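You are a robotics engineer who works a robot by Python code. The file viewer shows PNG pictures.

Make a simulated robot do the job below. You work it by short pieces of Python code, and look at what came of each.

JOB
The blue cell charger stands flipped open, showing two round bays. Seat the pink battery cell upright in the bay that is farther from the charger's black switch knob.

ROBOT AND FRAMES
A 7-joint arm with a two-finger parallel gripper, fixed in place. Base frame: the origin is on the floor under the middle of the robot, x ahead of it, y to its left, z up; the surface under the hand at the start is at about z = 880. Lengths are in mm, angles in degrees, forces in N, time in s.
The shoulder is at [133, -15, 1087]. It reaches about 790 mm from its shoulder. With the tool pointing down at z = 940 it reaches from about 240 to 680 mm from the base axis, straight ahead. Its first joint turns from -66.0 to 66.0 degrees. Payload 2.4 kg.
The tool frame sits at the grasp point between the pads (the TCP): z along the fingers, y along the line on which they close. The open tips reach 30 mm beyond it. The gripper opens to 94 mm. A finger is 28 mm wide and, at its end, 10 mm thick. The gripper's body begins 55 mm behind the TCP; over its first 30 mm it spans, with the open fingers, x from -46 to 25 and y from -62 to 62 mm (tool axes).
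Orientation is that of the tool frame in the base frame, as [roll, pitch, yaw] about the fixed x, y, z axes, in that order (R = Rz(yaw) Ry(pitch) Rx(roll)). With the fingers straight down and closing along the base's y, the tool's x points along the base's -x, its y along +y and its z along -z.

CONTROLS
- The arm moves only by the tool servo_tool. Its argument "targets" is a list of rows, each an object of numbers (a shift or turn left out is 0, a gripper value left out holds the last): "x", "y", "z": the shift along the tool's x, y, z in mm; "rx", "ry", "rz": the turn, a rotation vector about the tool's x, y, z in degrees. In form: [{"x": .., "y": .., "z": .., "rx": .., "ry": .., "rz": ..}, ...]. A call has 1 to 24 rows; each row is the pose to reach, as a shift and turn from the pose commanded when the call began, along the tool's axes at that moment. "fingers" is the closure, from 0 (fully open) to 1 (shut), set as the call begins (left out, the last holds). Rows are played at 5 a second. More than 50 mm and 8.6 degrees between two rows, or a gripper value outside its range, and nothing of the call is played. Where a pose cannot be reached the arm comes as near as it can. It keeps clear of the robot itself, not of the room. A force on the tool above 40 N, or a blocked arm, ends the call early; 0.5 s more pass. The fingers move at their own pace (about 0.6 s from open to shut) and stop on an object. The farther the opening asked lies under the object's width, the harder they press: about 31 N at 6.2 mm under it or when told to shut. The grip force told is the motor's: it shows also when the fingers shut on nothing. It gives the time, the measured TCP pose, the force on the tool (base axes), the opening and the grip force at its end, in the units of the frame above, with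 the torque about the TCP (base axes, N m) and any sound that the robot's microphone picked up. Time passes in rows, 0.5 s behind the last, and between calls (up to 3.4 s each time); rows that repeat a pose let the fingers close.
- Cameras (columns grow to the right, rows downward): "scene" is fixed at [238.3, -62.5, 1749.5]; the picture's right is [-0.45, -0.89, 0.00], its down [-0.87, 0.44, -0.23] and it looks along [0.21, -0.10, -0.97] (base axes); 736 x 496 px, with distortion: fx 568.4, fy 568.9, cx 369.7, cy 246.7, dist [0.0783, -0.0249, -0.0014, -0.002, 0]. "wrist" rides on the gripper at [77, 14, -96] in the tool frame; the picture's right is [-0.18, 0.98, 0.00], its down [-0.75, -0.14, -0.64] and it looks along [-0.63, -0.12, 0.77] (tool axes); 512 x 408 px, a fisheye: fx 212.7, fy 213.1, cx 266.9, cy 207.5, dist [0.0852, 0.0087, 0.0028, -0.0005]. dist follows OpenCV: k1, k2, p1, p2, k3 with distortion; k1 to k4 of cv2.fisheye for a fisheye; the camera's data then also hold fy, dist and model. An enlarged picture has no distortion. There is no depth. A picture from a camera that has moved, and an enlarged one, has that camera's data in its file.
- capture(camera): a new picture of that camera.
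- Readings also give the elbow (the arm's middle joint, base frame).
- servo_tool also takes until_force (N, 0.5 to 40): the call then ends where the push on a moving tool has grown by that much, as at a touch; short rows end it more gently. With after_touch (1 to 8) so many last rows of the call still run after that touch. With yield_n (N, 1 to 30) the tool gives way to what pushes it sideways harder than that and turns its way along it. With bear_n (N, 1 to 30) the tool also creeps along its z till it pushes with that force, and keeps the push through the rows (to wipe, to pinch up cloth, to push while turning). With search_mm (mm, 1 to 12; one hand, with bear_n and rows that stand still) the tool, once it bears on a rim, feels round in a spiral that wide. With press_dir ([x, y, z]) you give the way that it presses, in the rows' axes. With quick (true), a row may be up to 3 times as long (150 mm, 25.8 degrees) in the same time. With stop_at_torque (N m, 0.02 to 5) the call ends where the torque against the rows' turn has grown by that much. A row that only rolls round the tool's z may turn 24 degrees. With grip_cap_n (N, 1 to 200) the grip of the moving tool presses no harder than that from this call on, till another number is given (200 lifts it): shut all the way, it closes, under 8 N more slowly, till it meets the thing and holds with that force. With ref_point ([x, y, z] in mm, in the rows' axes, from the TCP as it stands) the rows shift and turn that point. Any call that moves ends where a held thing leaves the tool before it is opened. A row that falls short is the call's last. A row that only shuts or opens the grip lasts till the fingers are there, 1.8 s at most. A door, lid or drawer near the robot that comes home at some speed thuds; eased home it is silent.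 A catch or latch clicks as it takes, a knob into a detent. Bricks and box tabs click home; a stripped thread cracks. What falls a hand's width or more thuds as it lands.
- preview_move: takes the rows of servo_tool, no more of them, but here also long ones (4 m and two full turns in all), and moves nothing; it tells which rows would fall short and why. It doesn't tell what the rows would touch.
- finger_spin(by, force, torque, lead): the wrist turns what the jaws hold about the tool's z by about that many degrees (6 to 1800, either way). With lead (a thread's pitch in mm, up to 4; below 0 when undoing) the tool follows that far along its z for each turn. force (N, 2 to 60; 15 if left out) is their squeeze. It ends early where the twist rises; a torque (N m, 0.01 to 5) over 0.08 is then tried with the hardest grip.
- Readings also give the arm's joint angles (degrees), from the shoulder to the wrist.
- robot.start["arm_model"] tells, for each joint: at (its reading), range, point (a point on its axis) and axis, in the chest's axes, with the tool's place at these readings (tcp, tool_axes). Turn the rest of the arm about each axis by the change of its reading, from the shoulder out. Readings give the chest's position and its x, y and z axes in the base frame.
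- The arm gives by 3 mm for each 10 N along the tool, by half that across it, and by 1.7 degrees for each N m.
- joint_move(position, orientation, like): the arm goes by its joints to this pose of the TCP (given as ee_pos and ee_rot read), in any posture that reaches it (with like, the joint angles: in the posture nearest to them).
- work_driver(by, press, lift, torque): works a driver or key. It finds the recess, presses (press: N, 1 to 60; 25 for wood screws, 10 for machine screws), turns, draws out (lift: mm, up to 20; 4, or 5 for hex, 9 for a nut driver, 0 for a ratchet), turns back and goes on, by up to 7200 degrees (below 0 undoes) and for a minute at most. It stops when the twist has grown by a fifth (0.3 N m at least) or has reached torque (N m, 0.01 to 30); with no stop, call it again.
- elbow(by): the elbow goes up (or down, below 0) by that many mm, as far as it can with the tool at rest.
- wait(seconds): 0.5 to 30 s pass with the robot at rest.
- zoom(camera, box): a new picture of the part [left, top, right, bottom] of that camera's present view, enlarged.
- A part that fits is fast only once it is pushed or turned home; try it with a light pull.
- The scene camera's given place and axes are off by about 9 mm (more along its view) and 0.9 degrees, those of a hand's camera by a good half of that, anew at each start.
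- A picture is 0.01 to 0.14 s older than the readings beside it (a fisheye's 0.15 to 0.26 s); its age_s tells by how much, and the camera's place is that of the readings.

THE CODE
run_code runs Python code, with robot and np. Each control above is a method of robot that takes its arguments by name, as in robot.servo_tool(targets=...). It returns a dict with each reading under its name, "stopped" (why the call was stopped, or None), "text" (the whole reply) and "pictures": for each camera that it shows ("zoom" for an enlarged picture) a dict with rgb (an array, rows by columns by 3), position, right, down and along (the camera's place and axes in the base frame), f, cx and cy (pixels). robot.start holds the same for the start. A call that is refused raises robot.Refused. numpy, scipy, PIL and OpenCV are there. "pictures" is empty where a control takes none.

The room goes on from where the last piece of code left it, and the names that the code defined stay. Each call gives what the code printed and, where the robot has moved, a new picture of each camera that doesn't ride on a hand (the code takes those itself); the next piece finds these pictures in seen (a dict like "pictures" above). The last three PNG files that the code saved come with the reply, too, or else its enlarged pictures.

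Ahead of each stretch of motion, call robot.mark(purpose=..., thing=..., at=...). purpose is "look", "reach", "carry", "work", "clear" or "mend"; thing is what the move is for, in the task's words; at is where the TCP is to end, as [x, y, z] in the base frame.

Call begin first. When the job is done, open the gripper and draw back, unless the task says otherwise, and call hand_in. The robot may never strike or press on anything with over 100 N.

Request:
begin()

```text
The code runs in /workdir/runs/start0.
time_s: 0.0
ee_pos: [419.6, 168.1, 1185.0]
ee_rot: [-180.0, 0.0, -180.0]
force: [-0.1, 1.3, 0.1]
moment: [-0.02, -0.01, -0.04]
width: 94.3
finger_force: 0.1
joint angles: [6.3, -38.6, 8.7, 91.1, 0.0, 80.2, 32.4]
elbow: [194.1, 24.8, 1403.1]
chest position: [0.6, -1.1, 1119.4]
chest axes: [[1.0, 0.0, 0.0], [0.0, 1.0, 0.0], [0.0, 0.0, 1.0]]
at 0 s; pictures: scene
```

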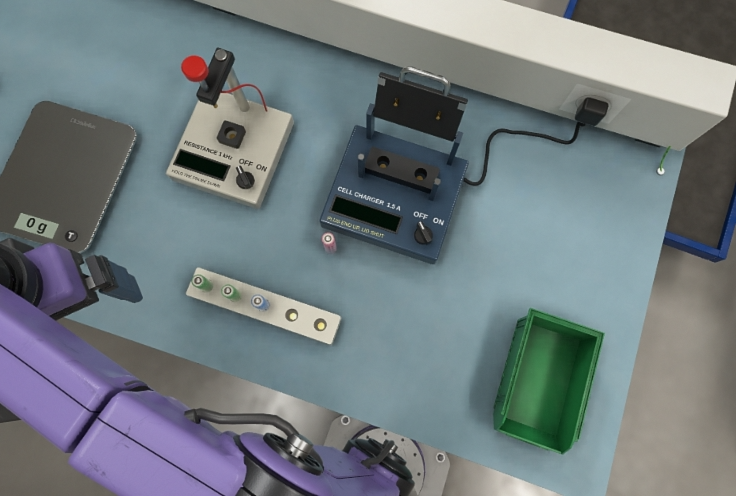

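```python
from PIL import Image
import cv2
print({k:v for k,v in robot.start.items() if k!='pictures'})
for k,p in robot.start['pictures'].items(): print(k,{a:b for a,b in p.items() if a!='rgb'})
z1=robot.zoom(camera='scene',box=[300,50,490,280])
z2=robot.zoom(camera='scene',box=[295,210,365,270])
w=robot.capture(camera='wrist')
for r in (z1,z2,w):
    for k,p in r['pictures'].items(): print(k,p['rgb'].shape,{a:b for a,b in p.items() if a!='rgb'})
Image.fromarray(z1['pictures']['zoom']['rgb']).save('z1.png')
Image.fromarray(z2['pictures']['zoom']['rgb']).save('z2.png')
Image.fromarray(w['pictures']['wrist']['rgb']).resize((1024,816)).save('w.png')
```

```text
{'stopped': None, 'text': 'time_s: 0.0\nee_pos: [419.6, 168.1, 1185.0]\nee_rot: [-180.0, 0.0, -180.0]\nforce: [-0.1, 1.3, 0.1]\nmoment: [-0.02, -0.01, -0.04]\nwidth: 94.3\nfinger_force: 0.1\njoint angles: [6.3, -38.6, 8.7, 91.1, 0.0, 80.2, 32.4]\nelbow: [194.1, 24.8, 1403.1]\nchest position: [0.6, -1.1, 1119.4]\nchest axes: [[1.0, 0.0, 0.0], [0.0, 1.0, 0.0], [0.0, 0.0, 1.0]]', 'time_s': 0.0, 'ee_pos': [419.6, 168.1, 1185.0], 'ee_rot': [-180.0, 0.0, -180.0], 'force': [-0.1, 1.3, 0.1], 'moment': [-0.02, -0.01, -0.04], 'width': 94.3, 'finger_force': 0.1, 'joint angles': [6.3, -38.6, 8.7, 91.1, 0.0, 80.2, 32.4], 'elbow': [194.1, 24.8, 1403.1], 'chest position': [0.6, -1.1, 1119.4], 'chest axes': [[1.0, 0.0, 0.0], [0.0, 1.0, 0.0], [0.0, 0.0, 1.0]], 'arm_model': {'at': [6.26, -38.63, 8.73, 91.11, -0.01, 80.17, 32.37], 'range': [[-64.0, 64.0], [-129.0, 129.0], [-84.0, 118.0], [2.0, 147.0], [-164.0, 164.0], [-115.0, 115.0], [-172.0, 172.0]], 'point': [[0.0, 0.0, -113.0], [133.2, -14.6, -33.0], [133.2, -14.6, 0.0], [192.6, 23.1, 283.8], [268.1, 70.9, 295.2], [420.2, 167.3, 264.0], [420.2, 167.2, 201.0]], 'axis': [[0.0, 0.0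, -1.0], [0.0, 0.0, -1.0], [-0.5353, 0.8447, 0.0], [-0.5353, 0.8447, 0.0], [0.8322, 0.5274, -0.1708], [-0.5353, 0.8446, -0.0001], [-0.0001, -0.0001, -1.0]], 'slides': [False, False, False, False, False, False, False], 'tcp': [420.2, 167.2, 66.0], 'tool_axes': [[-1.0, 0.0, 0.0001], [0.0, 1.0, -0.0001], [-0.0001, -0.0001, -1.0]]}}
scene {'position': array([ 238.3,  -62.5, 1749.5]), 'right': array([-0.4535, -0.8912,  0.    ]), 'down': array([-0.867 ,  0.4412, -0.2314]), 'along': array([ 0.2063, -0.105 , -0.9729]), 'f': 568.4, 'cx': 369.7, 'cy': 246.7, 'fy': 568.9, 'dist': array([ 0.0783, -0.0249, -0.0014, -0.002 ,  0.    ]), 'model': 'radial', 'age_s': 0.11}
wrist {'position': array([ 343.5,  183.1, 1282.8]), 'right': array([ 1.840e-01,  9.829e-01, -5.000e-04]), 'down': array([ 0.7535, -0.1408,  0.6422]), 'along': array([ 0.6312, -0.1185, -0.7665]), 'f': 212.7, 'cx': 266.9, 'cy': 207.5, 'fy': 213.1, 'dist': array([ 0.0852,  0.0087,  0.0028, -0.0005]), 'model': 'fisheye', 'age_s': 0.179}
zoom (499, 736, 3) {'position': array([ 238.3,  -62.5, 1749.5]), 'right': array([-0.4535, -0.8912,  0.    ]), 'down': array([-0.867 ,  0.4412, -0.2314]), 'along': array([ 0.2063, -0.105 , -0.9729]), 'f': 1245.8, 'cx': 312.6, 'cy': 426.2, 'age_s': 0.11}
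zoom (499, 736, 3) {'position': array([ 238.3,  -62.5, 1749.5]), 'right': array([-0.4535, -0.8912,  0.    ]), 'down': array([-0.867 ,  0.4412, -0.2314]), 'along': array([ 0.2063, -0.105 , -0.9729]), 'f': 4737.5, 'cx': 698.1, 'cy': 305.3, 'age_s': 0.11}
wrist (408, 512, 3) {'position': array([ 343.5,  183.1, 1282.8]), 'right': array([ 1.840e-01,  9.829e-01, -5.000e-04]), 'down': array([ 0.7535, -0.1408,  0.6422]), 'along': array([ 0.6312, -0.1185, -0.7665]), 'f': 212.7, 'cx': 266.9, 'cy': 207.5, 'fy': 213.1, 'dist': array([ 0.0852,  0.0087,  0.0028, -0.0005]), 'model': 'fisheye', 'age_s': 0.179}
at 0 s; pictures: z1.png, z2.png, w.png
```

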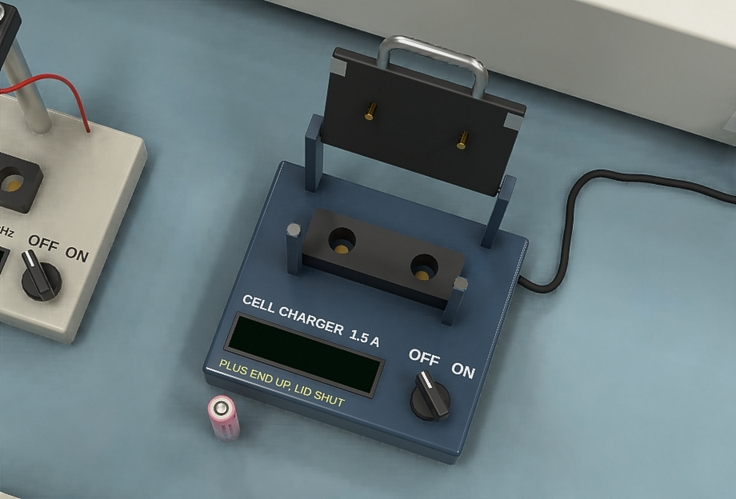

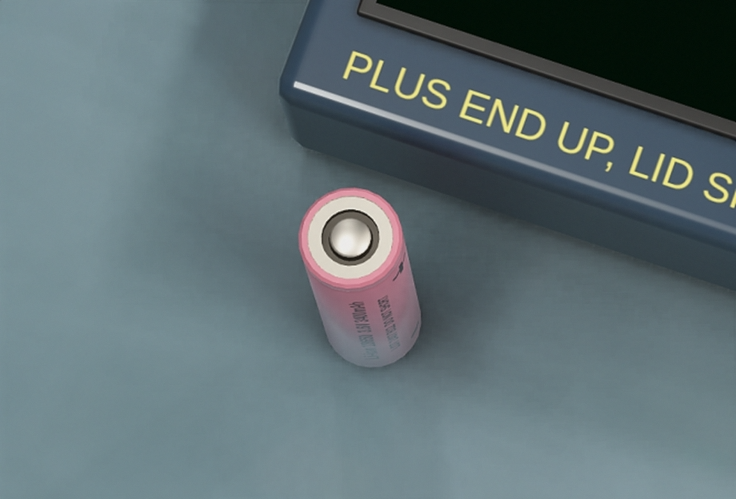

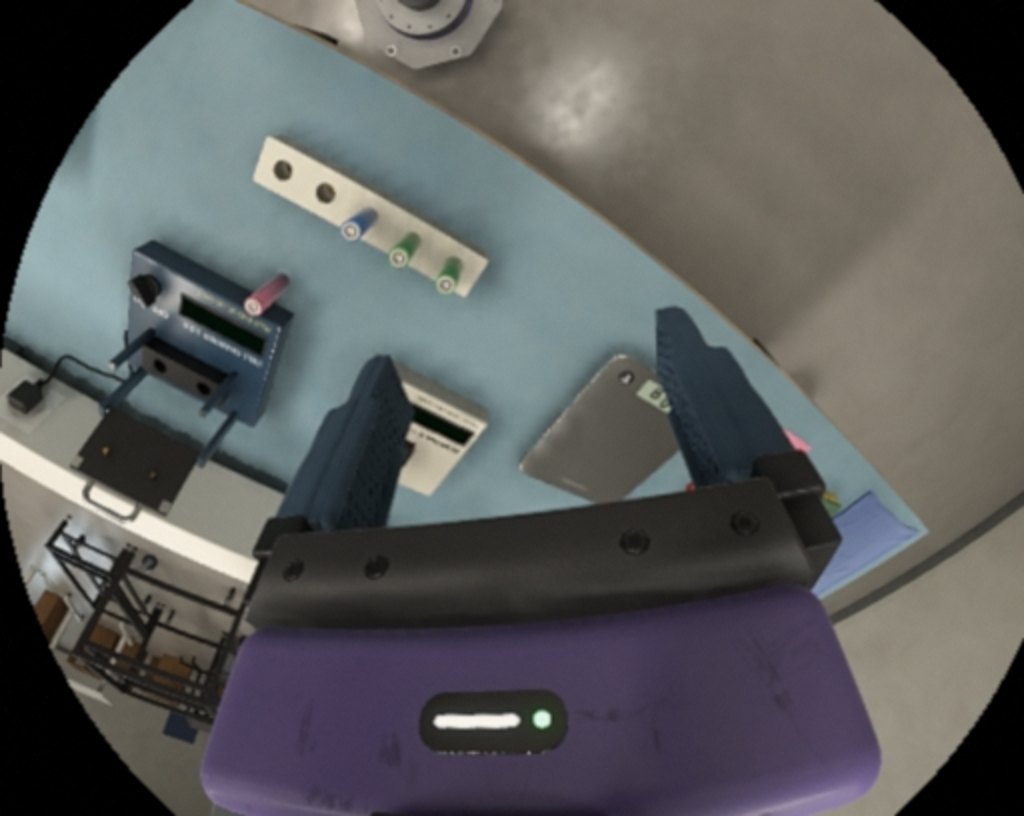

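```python
z3=robot.zoom(camera='scene',box=[345,120,470,205])['pictures']['zoom']
w1=robot.zoom(camera='wrist',box=[30,110,170,265])['pictures']['zoom']
w2=robot.zoom(camera='wrist',box=[105,125,165,175])['pictures']['zoom']
z1p=z1['pictures']['zoom'];z2p=z2['pictures']['zoom'];w0=w['pictures']['wrist']
for n,p in (('z3',z3),('w1',w1),('w2',w2)):
    print(n,p['rgb'].shape,{a:b for a,b in p.items() if a!='rgb'})
    im=Image.fromarray(p['rgb']); im.resize((im.width*2,im.height*2),Image.LANCZOS).save(n+'.png')
```

```text
z3 (499, 736, 3) {'position': array([ 238.3,  -62.5, 1749.5]), 'right': array([-0.4535, -0.8912,  0.    ]), 'down': array([-0.867 ,  0.4412, -0.2314]), 'along': array([ 0.2063, -0.105 , -0.9729]), 'f': 3352.6, 'cx': 145.4, 'cy': 743.6, 'age_s': 0.11}
w1 (512, 512, 3) {'position': array([ 343.5,  183.1, 1282.8]), 'right': array([ 1.840e-01,  9.829e-01, -5.000e-04]), 'down': array([ 0.7535, -0.1408,  0.6422]), 'along': array([ 0.6312, -0.1185, -0.7665]), 'f': 409.6, 'cx': 709.0, 'cy': 319.8, 'age_s': 0.179}
w2 (512, 512, 3) {'position': array([ 343.5,  183.1, 1282.8]), 'right': array([ 1.840e-01,  9.829e-01, -5.000e-04]), 'down': array([ 0.7535, -0.1408,  0.6422]), 'along': array([ 0.6312, -0.1185, -0.7665]), 'f': 1226.6, 'cx': 1138.6, 'cy': 645.1, 'age_s': 0.179}
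at 0 s; pictures: z3.png, w1.png, w2.png
```

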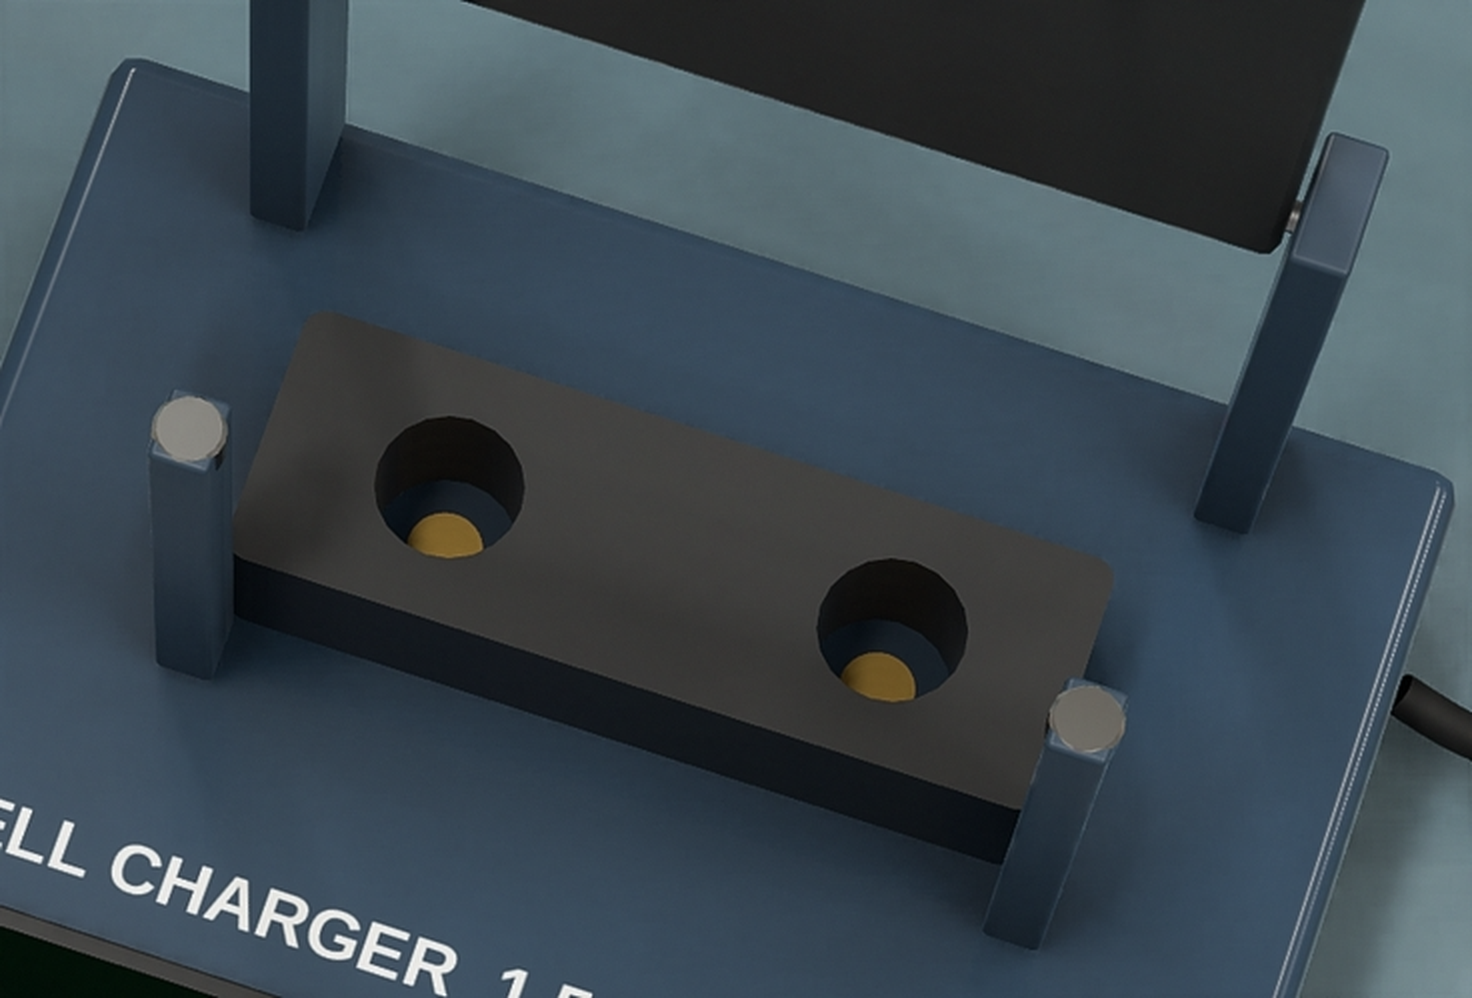

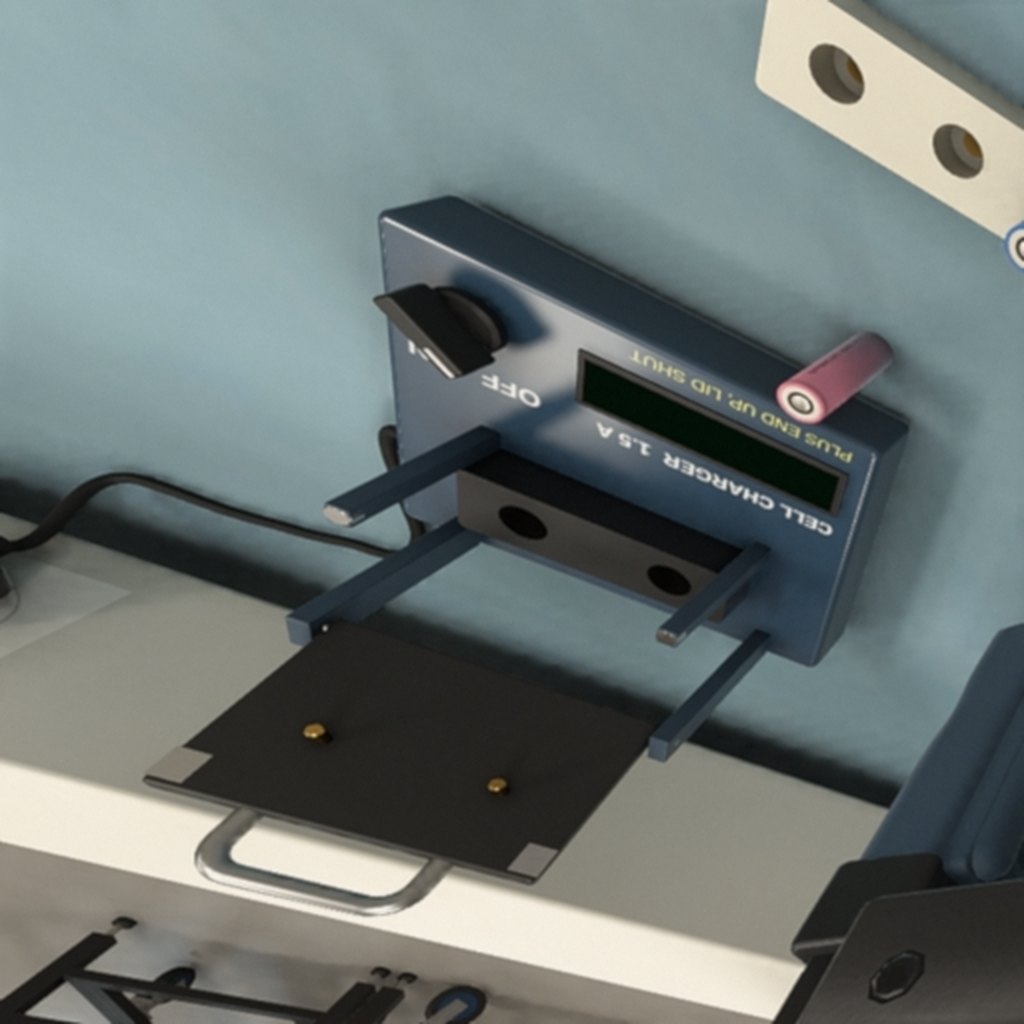

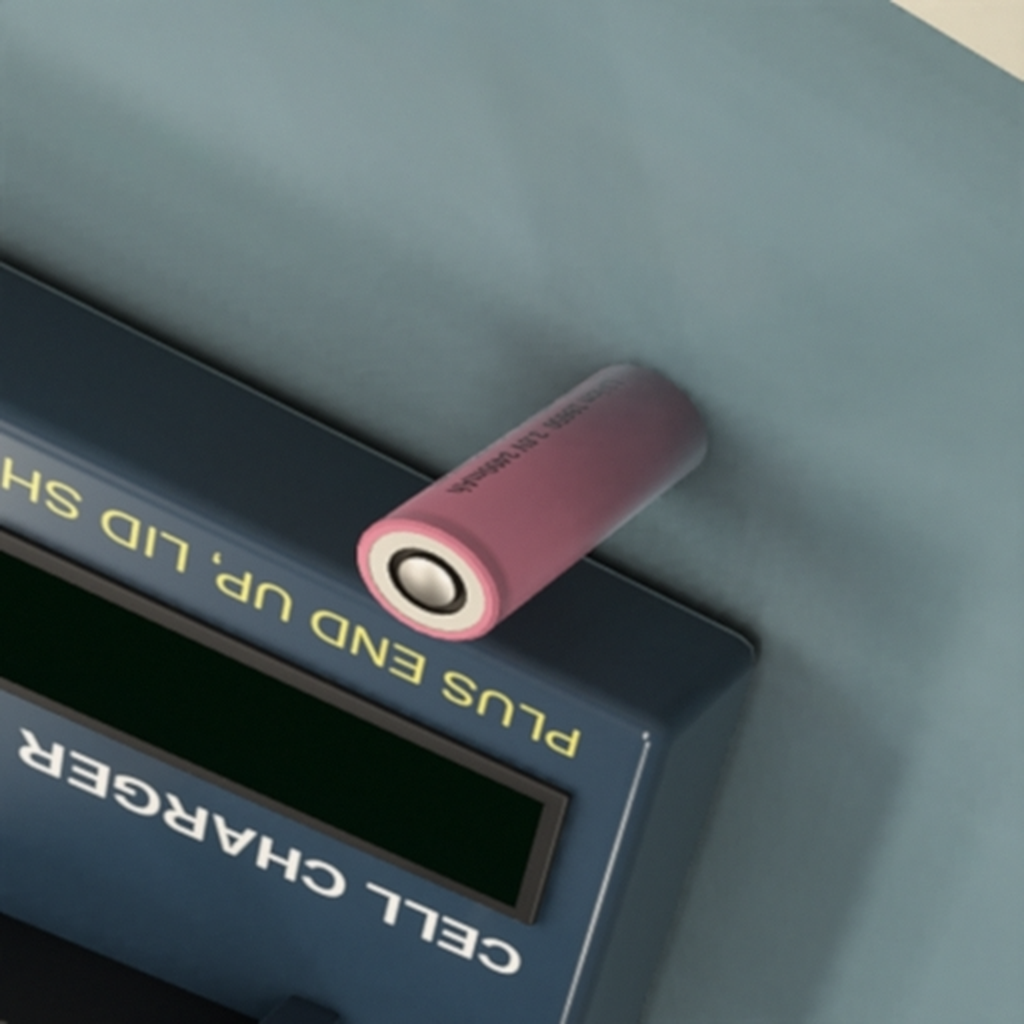

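```python
np.set_printoptions(precision=1,suppress=True)
def ray(p,u,v):
    d=p['along']+p['right']*(u-p['cx'])/p['f']+p['down']*(v-p['cy'])/p.get('fy',p['f'])
    return np.array(p['position'],float),d/np.linalg.norm(d)
def tri(*rs):
    A=np.zeros((3,3));b=np.zeros(3)
    for o,d in rs:
        M=np.eye(3)-np.outer(d,d);A+=M;b+=M@o
    x=np.linalg.solve(A,b)
    return x,[round(float(np.linalg.norm(np.cross(x-o,d))),1) for o,d in rs]
def onz(p,u,v,z):
    o,d=ray(p,u,v);return o+d*(z-o[2])/d[2]
def proj(p,X):
    d=np.array(X)-p['position'];zz=d@p['along']
    return np.array([p['cx']+p['f']*(d@p['right'])/zz,p['cy']+p.get('fy',p['f'])*(d@p['down'])/zz]).T
pts={
'celltop':((z2p,351,237),(w2,428/2,580/2)),
'bayL':((z3,450/2,487/2),(w1,669/2,580/2)),
'bayR':((z3,893/2,630/2),(w1,523/2,522/2)),
'postL':((z3,190/2,428/2),(w1,669/2,636/2)),
'postR':((z3,1087/2,718/2),(w1,338/2,514/2)),
'hingeR':((z3,1340/2,203/2),(w1,300/2,630/2)),
'pinL':((z1p,369,117),(w1,497/2,786/2)),
'pinR':((z1p,461,146),(w1,313/2,732/2)),
'lidTL':((z1p,332,56),(w1,533/2,881/2)),
'lidTR':((z1p,524,116),(w1,146/2,779/2)),
'cornerFL':((z2p,290,88),(w2,655/2,735/2)),
'handle':((z1p,435,50),(w1,300/2,897/2)),
}
for k,(a,b) in pts.items(): print(k,*tri(ray(*a),ray(*b)))
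print(onz(z2p,373,320,880),onz(z2p,351,237,945))
print(onz(w2,645/2,420/2,880),onz(w2,428/2,580/2,945))
```

```text
celltop [ 441.7 -100.4  953.8] [3.3, 3.3]
bayL [ 511.5 -225.6  953.4] [2.3, 2.3]
bayR [ 469.  -266.   954.5] [2.2, 2.2]
postL [ 515.9 -192.   999.6] [2.7, 2.7]
postR [ 434.5 -268.6 1003. ] [2.5, 2.5]
hingeR [ 474.4 -322.7 1015.1] [2.2, 2.2]
pinL [ 541.5 -256.3 1053.9] [1.3, 1.3]
pinR [ 498.6 -296.6 1055.3] [1.4, 1.4]
lidTL [ 575.6 -248.  1079.6] [1.2, 1.2]
lidTR [ 489.7 -329.8 1081.2] [0.6, 0.6]
cornerFL [ 478.7 -104.1  927.8] [3.0, 3.0]
handle [ 540.6 -295.7 1103.4] [0.7, 0.7]
[ 447.9 -100.4  880. ] [ 447.4 -100.7  945. ]
[ 441.4 -109.7  880. ] [ 440.8 -107.4  945. ]
at 0 s; pictures: none, as the robot has not moved
```

```python
g1=robot.zoom(camera='scene',box=[0,215,165,330])['pictures']['zoom']
g2=robot.zoom(camera='wrist',box=[110,130,430,330])['pictures']['zoom']
z4=robot.zoom(camera='scene',box=[355,60,485,150])['pictures']['zoom']
for n,p in (('g1',g1),('g2',g2),('z4',z4)):
    print(n,p['rgb'].shape,{a:b for a,b in p.items() if a in('f','cx','cy')})
    im=Image.fromarray(p['rgb']); im.resize((im.width*2,im.height*2),Image.LANCZOS).save(n+'.png')
```

```text
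g1 (499, 736, 3) {'f': 2499.5, 'cx': 1600.7, 'cy': 137.0}
g2 (512, 512, 3) {'f': 264.9, 'cx': 249.1, 'cy': 216.0}
z4 (499, 736, 3) {'f': 3199.4, 'cx': 85.9, 'cy': 1039.8}
at 0 s; pictures: g1.png, g2.png, z4.png
```

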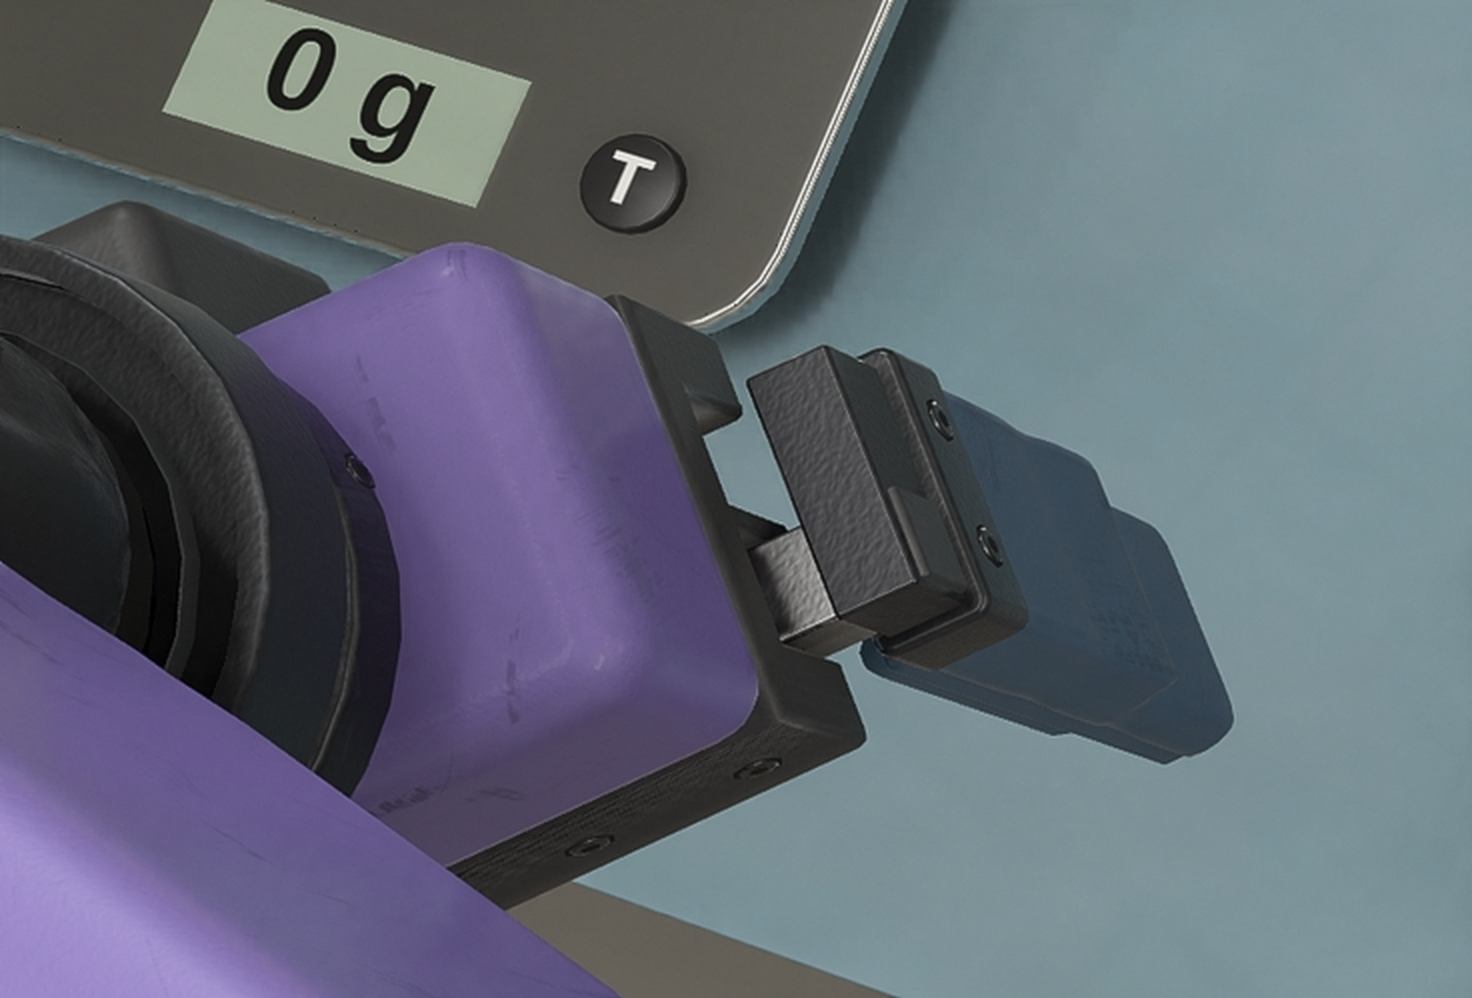

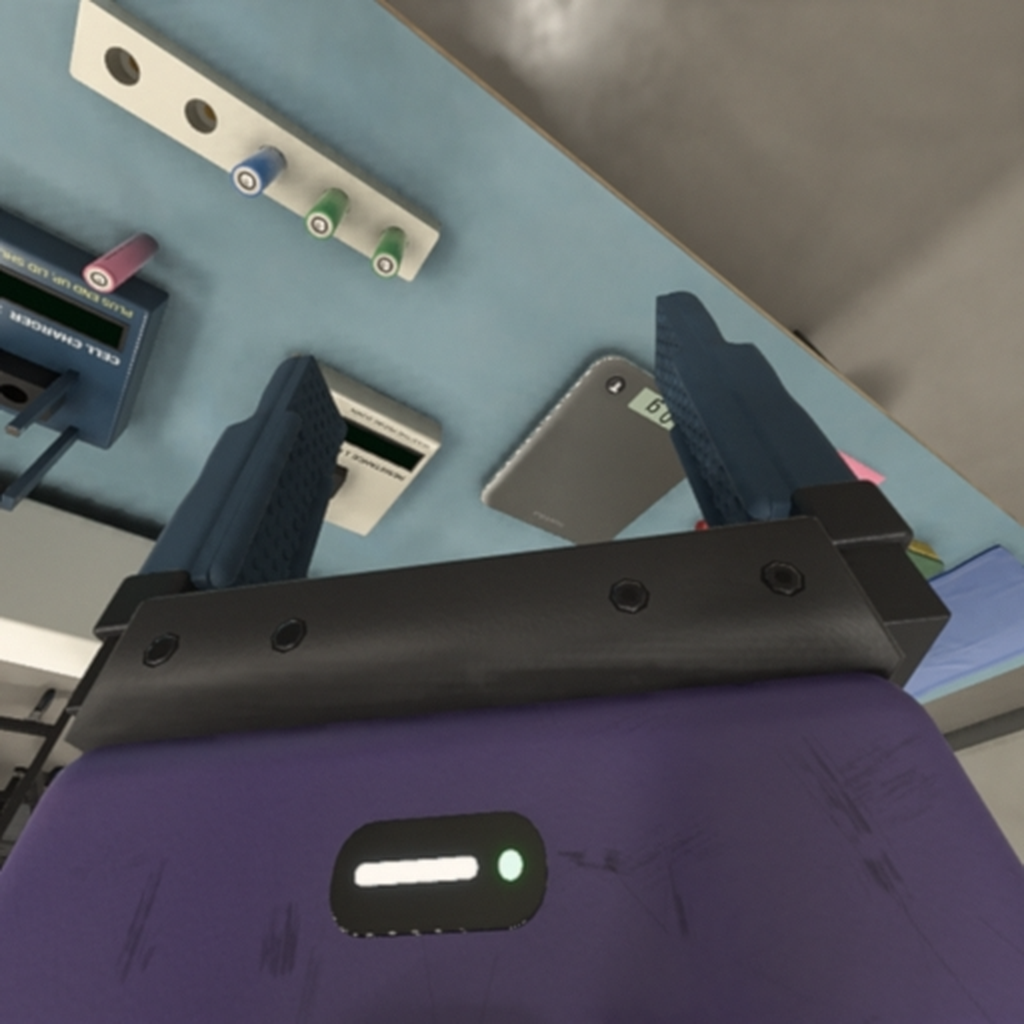

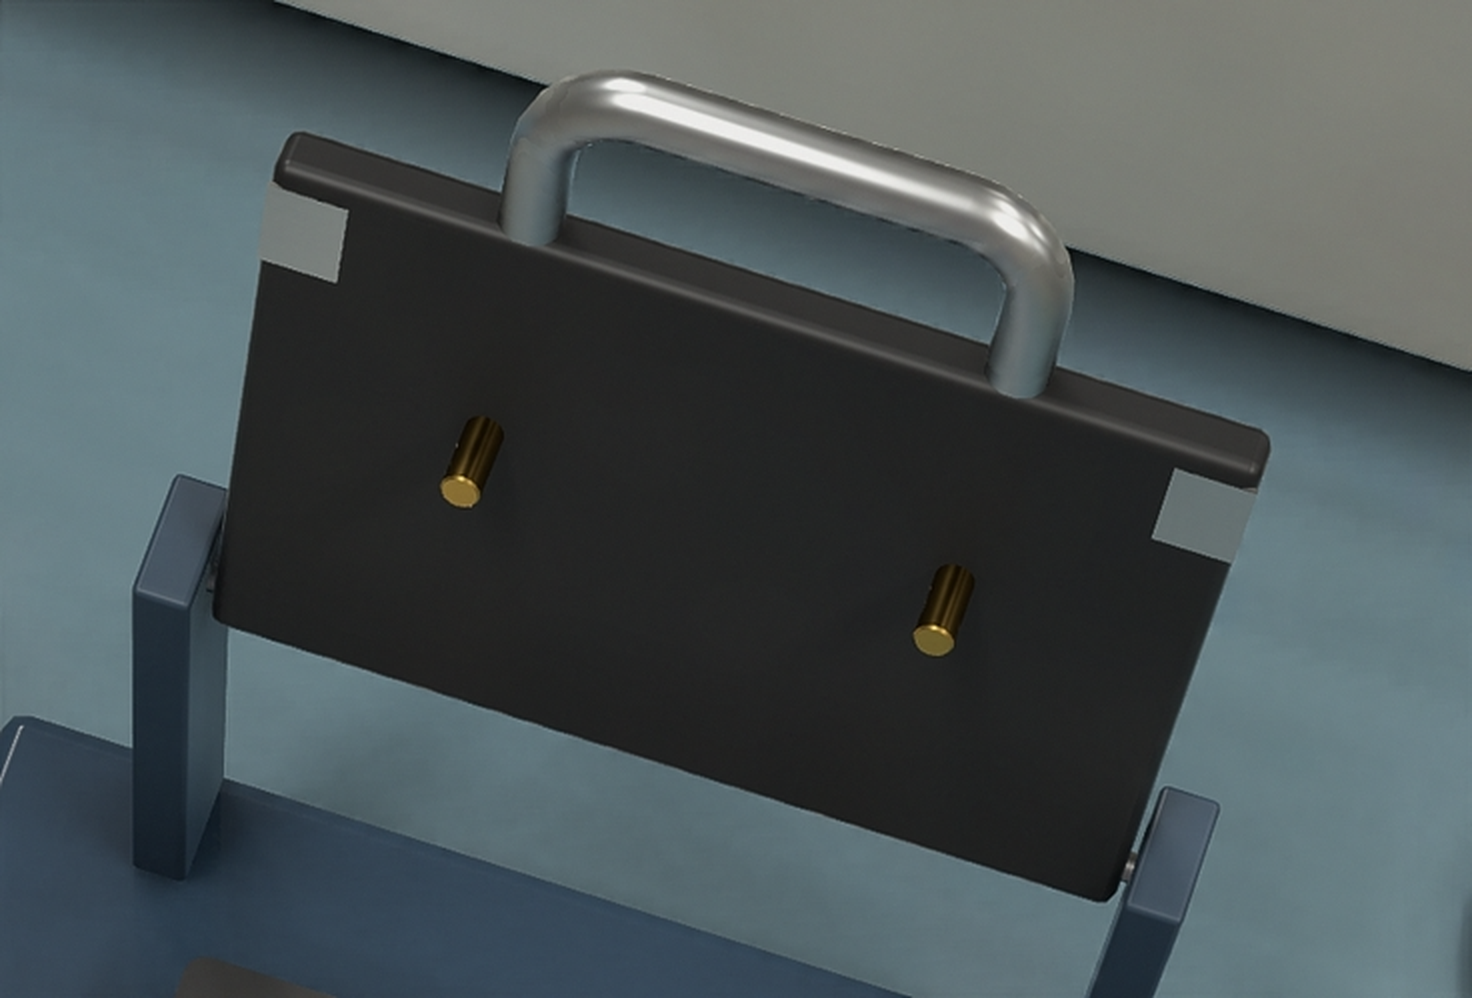

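```python
from scipy.spatial.transform import Rotation as Rot, Slerp
def Rof(r): return Rot.from_euler('xyz',r['ee_rot'],degrees=True).as_matrix()
R0=Rof(robot.start);P0=np.array(robot.start['ee_pos'])
def onplane_tool(p,u,v,ax,val,R=R0,P=P0):
    o,d=ray(p,u,v);o=R.T@(o-P);d=R.T@d
    return o+d*(val-o[ax])/d[ax]
print('box',onplane_tool(g1,65,101.5,0,-46),onplane_tool(g1,164,142,0,-46))
print('rail -x',onplane_tool(g1,620/2,297/2,0,-25),onplane_tool(g1,715/2,340/2,0,-25))
print('rail +x',onplane_tool(g1,865/2,742/2,0,25),onplane_tool(g1,785/2,718/2,0,25))
print('screws',onplane_tool(g1,757/2,770/2,0,25),onplane_tool(g1,589/2,847/2,0,25))
print('screws w',[onplane_tool(g2,u/2,v/2,0,25) for u,v in((161,649),(289,635),(629,595),(783,578))])
print('rail w',[onplane_tool(g2,u/2,v/2,0,25) for u,v in((145,602),(818,517))])
for a,b in (((757,770),(161,649)),((589,847),(289,635)),((865,742),(145,602)),((1200,755),(297,357))):
    X,e=tri(ray(g1,a[0]/2,a[1]/2),ray(g2,b[0]/2,b[1]/2));print(R0.T@(X-P0),e)
print('finger R',[onplane_tool(g2,u/2,v/2,0,12) for u,v in((657,297),(692,294),(724,341),(752,345),(855,482))])
print('finger L',[onplane_tool(g2,u/2,v/2,0,12) for u,v in((314,357),(286,360),(254,417),(228,428),(143,572))])
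print('inner',onplane_tool(g2,314/2,357/2,1,-47.1),onplane_tool(g2,347/2,428/2,1,-47.1),onplane_tool(g2,657/2,297/2,1,47.1),onplane_tool(g2,655/2,375/2,1,47.1))
print(R0.T@(w0['position']-P0))
```

```text
box [ -46.   -31.2 -121.3] [-46.  -31.2 -88.9]
rail -x [ -25.   -61.8 -104.2] [-25.  -61.8 -85.6]
rail +x [  25.   -67.  -103.3] [  25.   -66.9 -119. ]
screws [  25.   -59.4 -109.4] [  25.   -43.7 -110.3]
screws w [array([ 25. , -34.8, -66.5]), array([ 25. , -18.8, -66.4]), array([ 25. ,  19.5, -65.8]), array([ 25. ,  35.2, -65.7])]
rail w [array([ 25. , -40.8, -59.7]), array([ 25. ,  41.8, -58.5])]
[ 11.6 -43.7 -61.5] [3.4, 3.4]
[ 10.3 -25.4 -60.1] [3.1, 3.1]
[ 11.2 -51.2 -53. ] [3.5, 3.5]
[  3.2 -55.8  31.3] [4.1, 4.1]
finger R [array([12. , 42.5, 22.8]), array([12. , 50.4, 21.4]), array([12. , 50.9, -0.9]), array([12. , 55.4, -3.9]), array([ 12. ,  56.1, -43. ])]
finger L [array([ 12. , -46.3,  21.5]), array([ 12. , -54.4,  22.4]), array([ 12. , -54.3,  -2. ]), array([ 12. , -59.6,  -4.8]), array([ 12. , -58.9, -43.7])]
inner [ 11.1 -47.1  23.1] [-13.3 -47.1  22.5] [ 1.2 47.1 43.1] [-27.4  47.1  45.2]
[ 76.1  15.  -97.8]
at 0 s; pictures: none, as the robot has not moved
```

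```python
fl=robot.zoom(camera='wrist',box=[135,165,235,275])['pictures']['zoom']
fr=robot.zoom(camera='wrist',box=[305,145,410,255])['pictures']['zoom']
for n,p in (('fl',fl),('fr',fr)):
    print(n,p['rgb'].shape,{a:b for a,b in p.items() if a in('f','cx','cy')})
    a=(255*(p['rgb']/255.)**0.6).astype(np.uint8)
    im=Image.fromarray(a); im.resize((im.width*2,im.height*2),Image.LANCZOS).save(n+'.png')
sh=np.array([757/2,770/2])-proj(g1,P0+R0@np.array([25,-35,-66.]))
print(sh, np.array([589/2,847/2])-proj(g1,P0+R0@np.array([25,-19,-66.])))
g1c=dict(g1);g1c['cx']+=sh[0];g1c['cy']+=sh[1]
print('box',onplane_tool(g1c,65,101.5,0,-46),onplane_tool(g1c,164,142,0,-46))
print('rail -x',onplane_tool(g1c,620/2,297/2,0,-25),onplane_tool(g1c,715/2,340/2,0,-25))
print('rail +x',onplane_tool(g1c,865/2,742/2,0,25),onplane_tool(g1c,785/2,718/2,0,25))
print('rail by z',onplane_tool(g1c,865/2,742/2,2,-59),onplane_tool(g1c,715/2,340/2,2,-59))
```

```text
fl (512, 512, 3) {'f': 878.8, 'cx': 631.8, 'cy': 195.5}
fr (512, 512, 3) {'f': 859.4, 'cx': -155.3, 'cy': 292.0}
[ 11.7 -84.8] [  3.9 -83.1]
box [-46.  -10.3 -91.7] [-46.   -8.8 -55.2]
rail -x [-25.  -40.8 -69.5] [-25.  -40.  -48.2]
rail +x [ 25.  -42.9 -58.7] [ 25.  -43.7 -77.3]
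rail by z [ 25.1 -43.  -59. ] [-20.7 -44.  -59. ]
at 0 s; pictures: fl.png, fr.png
```

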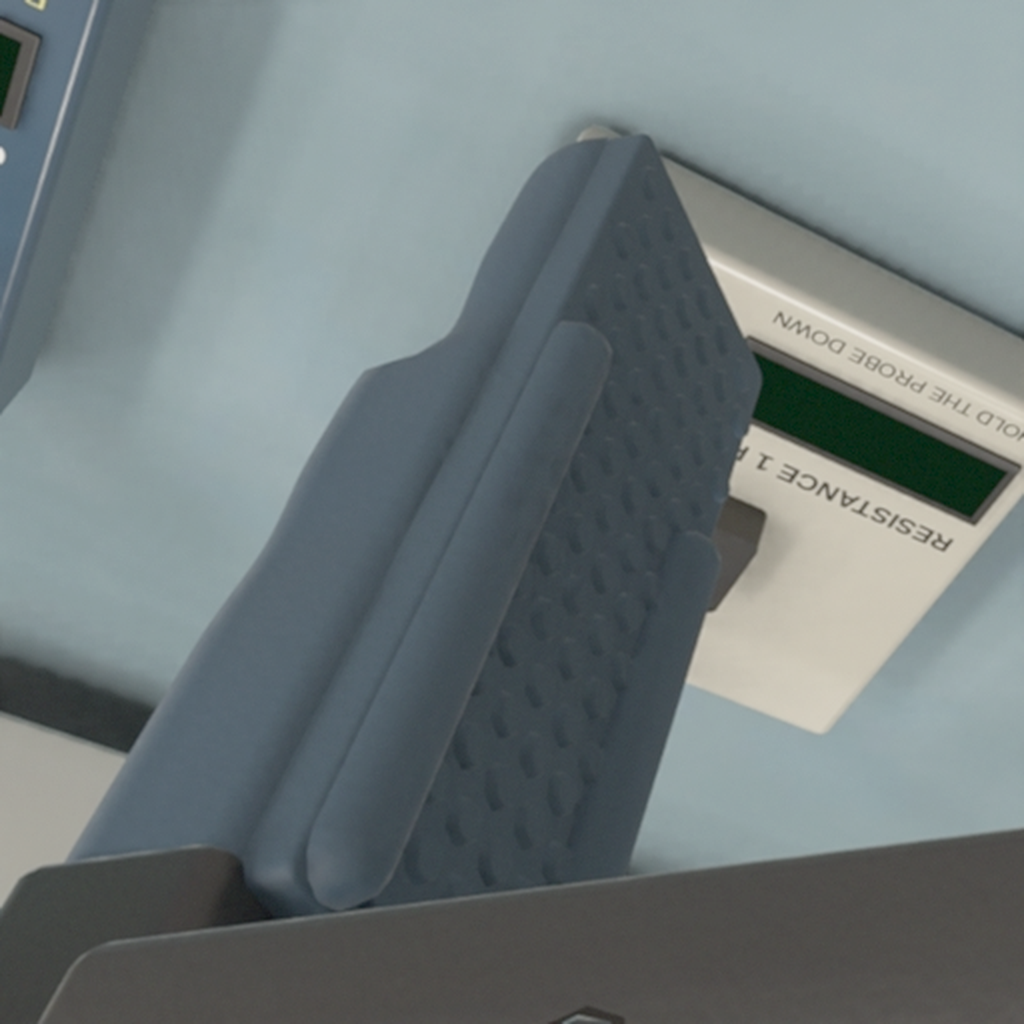

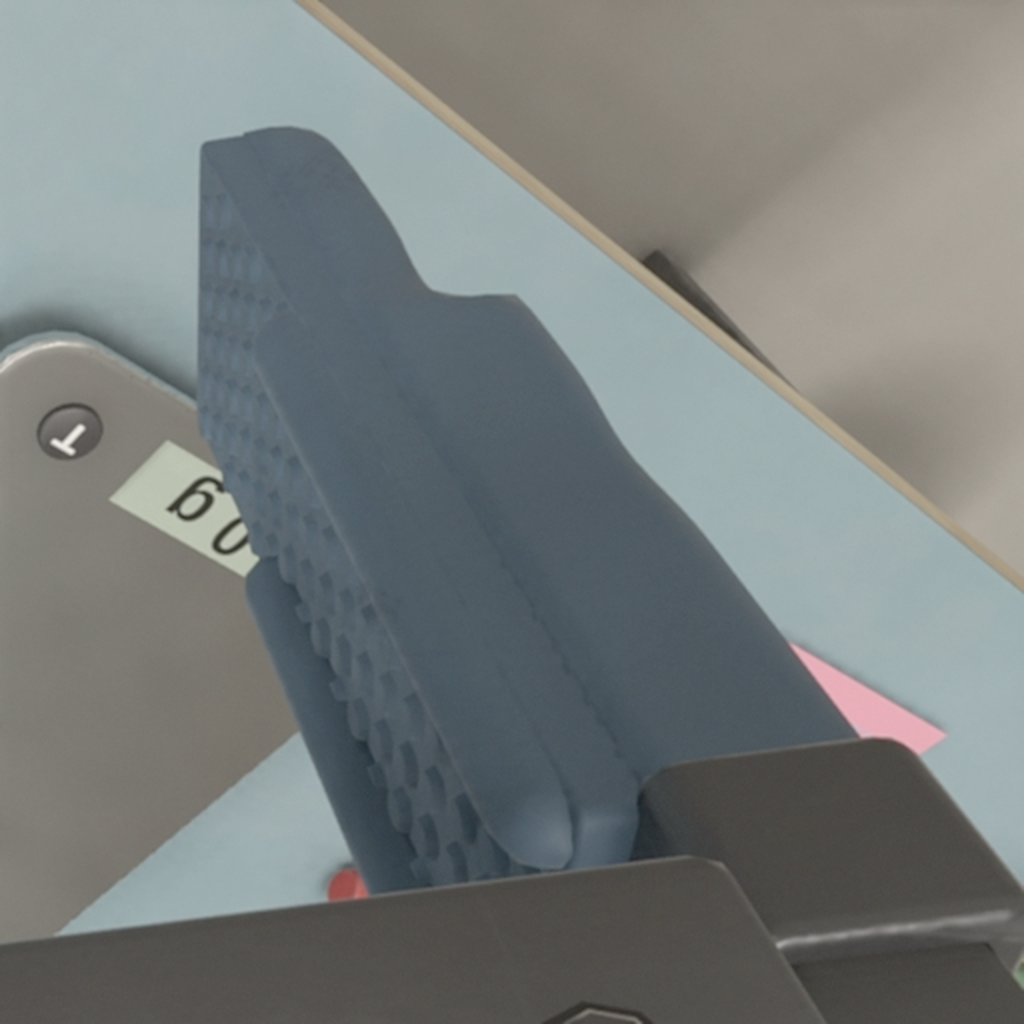

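```python
Pc=P0.copy();Rc=R0.copy()
def Ryaw(a): return Rot.from_euler('z',a,degrees=True).as_matrix()@R0
def rows_from(poses):
    out=[]
    for P,R in poses:
        d=Rc.T@(np.array(P)-Pc);rv=Rot.from_matrix(Rc.T@R).as_rotvec(degrees=True)
        out.append(dict(x=float(d[0]),y=float(d[1]),z=float(d[2]),rx=float(rv[0]),ry=float(rv[1]),rz=float(rv[2])))
    return out
def ease(t): return 0.5-0.5*np.cos(np.pi*t)
def bez(ctrl,s):
    c=[np.array(x,float) for x in ctrl]
    while len(c)>1: c=[a*(1-s)+b*s for a,b in zip(c[:-1],c[1:])]
    return c[0]
def path(ctrl,R,n):
    ss=np.linspace(0,1,400);pp=np.array([bez([Pc]+list(ctrl),s) for s in ss])
    L=np.r_[0,np.cumsum(np.linalg.norm(np.diff(pp,axis=0),axis=1))];L=L/max(L[-1],1e-9)
    sl=Slerp([0,1],Rot.from_matrix([Rc,R]))
    o=[]
    for i in range(1,n+1):
        e=min(1,ease(i/n));o.append((np.array([np.interp(e,L,pp[:,k]) for k in range(3)]),sl(e).as_matrix()))
    return o
def go(poses,**kw):
    global Pc,Rc
    r=robot.servo_tool(targets=rows_from(poses),**kw)
    Pc,Rc=np.array(poses[-1][0],float),poses[-1][1]
    print(r['text']);return r
RG=Ryaw(-71)
ps=path([[440,-90,1150],[442,-103,1040]],RG,14)
pv=robot.preview_move(targets=rows_from(ps+[([442,-103,960],RG),([442,-103,1090],RG),([511,-226,1090],RG),([511,-226,1000],RG)]))
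print(pv['text'])
```

```text
every row is in reach
at 0 s; pictures: scene
```

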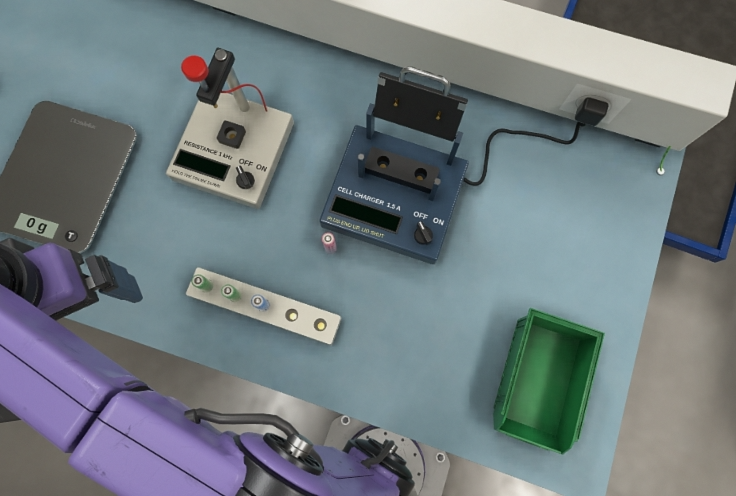

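```python
def fproj(p,X):
    d=np.array(X,float)-p['position'];x,y,z=d@p['right'],d@p['down'],d@p['along']
    r=np.hypot(x,y);th=np.arctan2(r,z);k=p['dist'];td=th*(1+k[0]*th**2+k[1]*th**4+k[2]*th**6+k[3]*th**8)
    return np.array([p['cx']+p['f']*td*x/r,p['cy']+p['fy']*td*y/r])
def wz(p,X,h):
    u,v=fproj(p,X);return robot.zoom(camera='wrist',box=[int(u-h),int(v-h),int(u+h),int(v+h)])['pictures']['zoom']
def sv(p,n,g=1.0,s=2):
    a=(255*(p['rgb']/255.)**g).astype(np.uint8);im=Image.fromarray(a);im.resize((im.width*s,im.height*s),Image.LANCZOS).save(n+'.png')
w0bay=wz(w0,[490,-246,953],26)
robot.mark(purpose='reach',thing='pink battery cell',at=[442,-103,960])
r1=go(ps,fingers=0.57)
c1=robot.capture(camera='wrist');wA=c1['pictures']['wrist'];print(c1['text'])
Acell=wz(wA,[442,-103,925],36);Abay=wz(wA,[500,-226,960],50)
sv(wA,'a');sv(Acell,'b');sv(Abay,'c',0.7)
```

```text
time_s: 3.2
ee_pos: [442.3, -103.0, 1041.0]
ee_rot: [-179.9, -0.1, 108.7]
force: [-0.9, 0.8, -0.5]
moment: [0.0, -0.01, 0.0]
width: 40.5
finger_force: 0.1
joint angles: [25.5, -17.3, 15.5, 115.1, 0.1, 49.4, 63.0]
elbow: [225.8, -72.0, 1395.1]
joints allow a turn about the tool's z of: [120.0, -240.0]
chest position: [0.6, -1.1, 1119.4]
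chest axes: [[1.0, 0.0, 0.0], [0.0, 1.0, 0.0], [0.0, 0.0, 1.0]]
taken
at 3 s; pictures: scene, a.png, b.png, c.png
```

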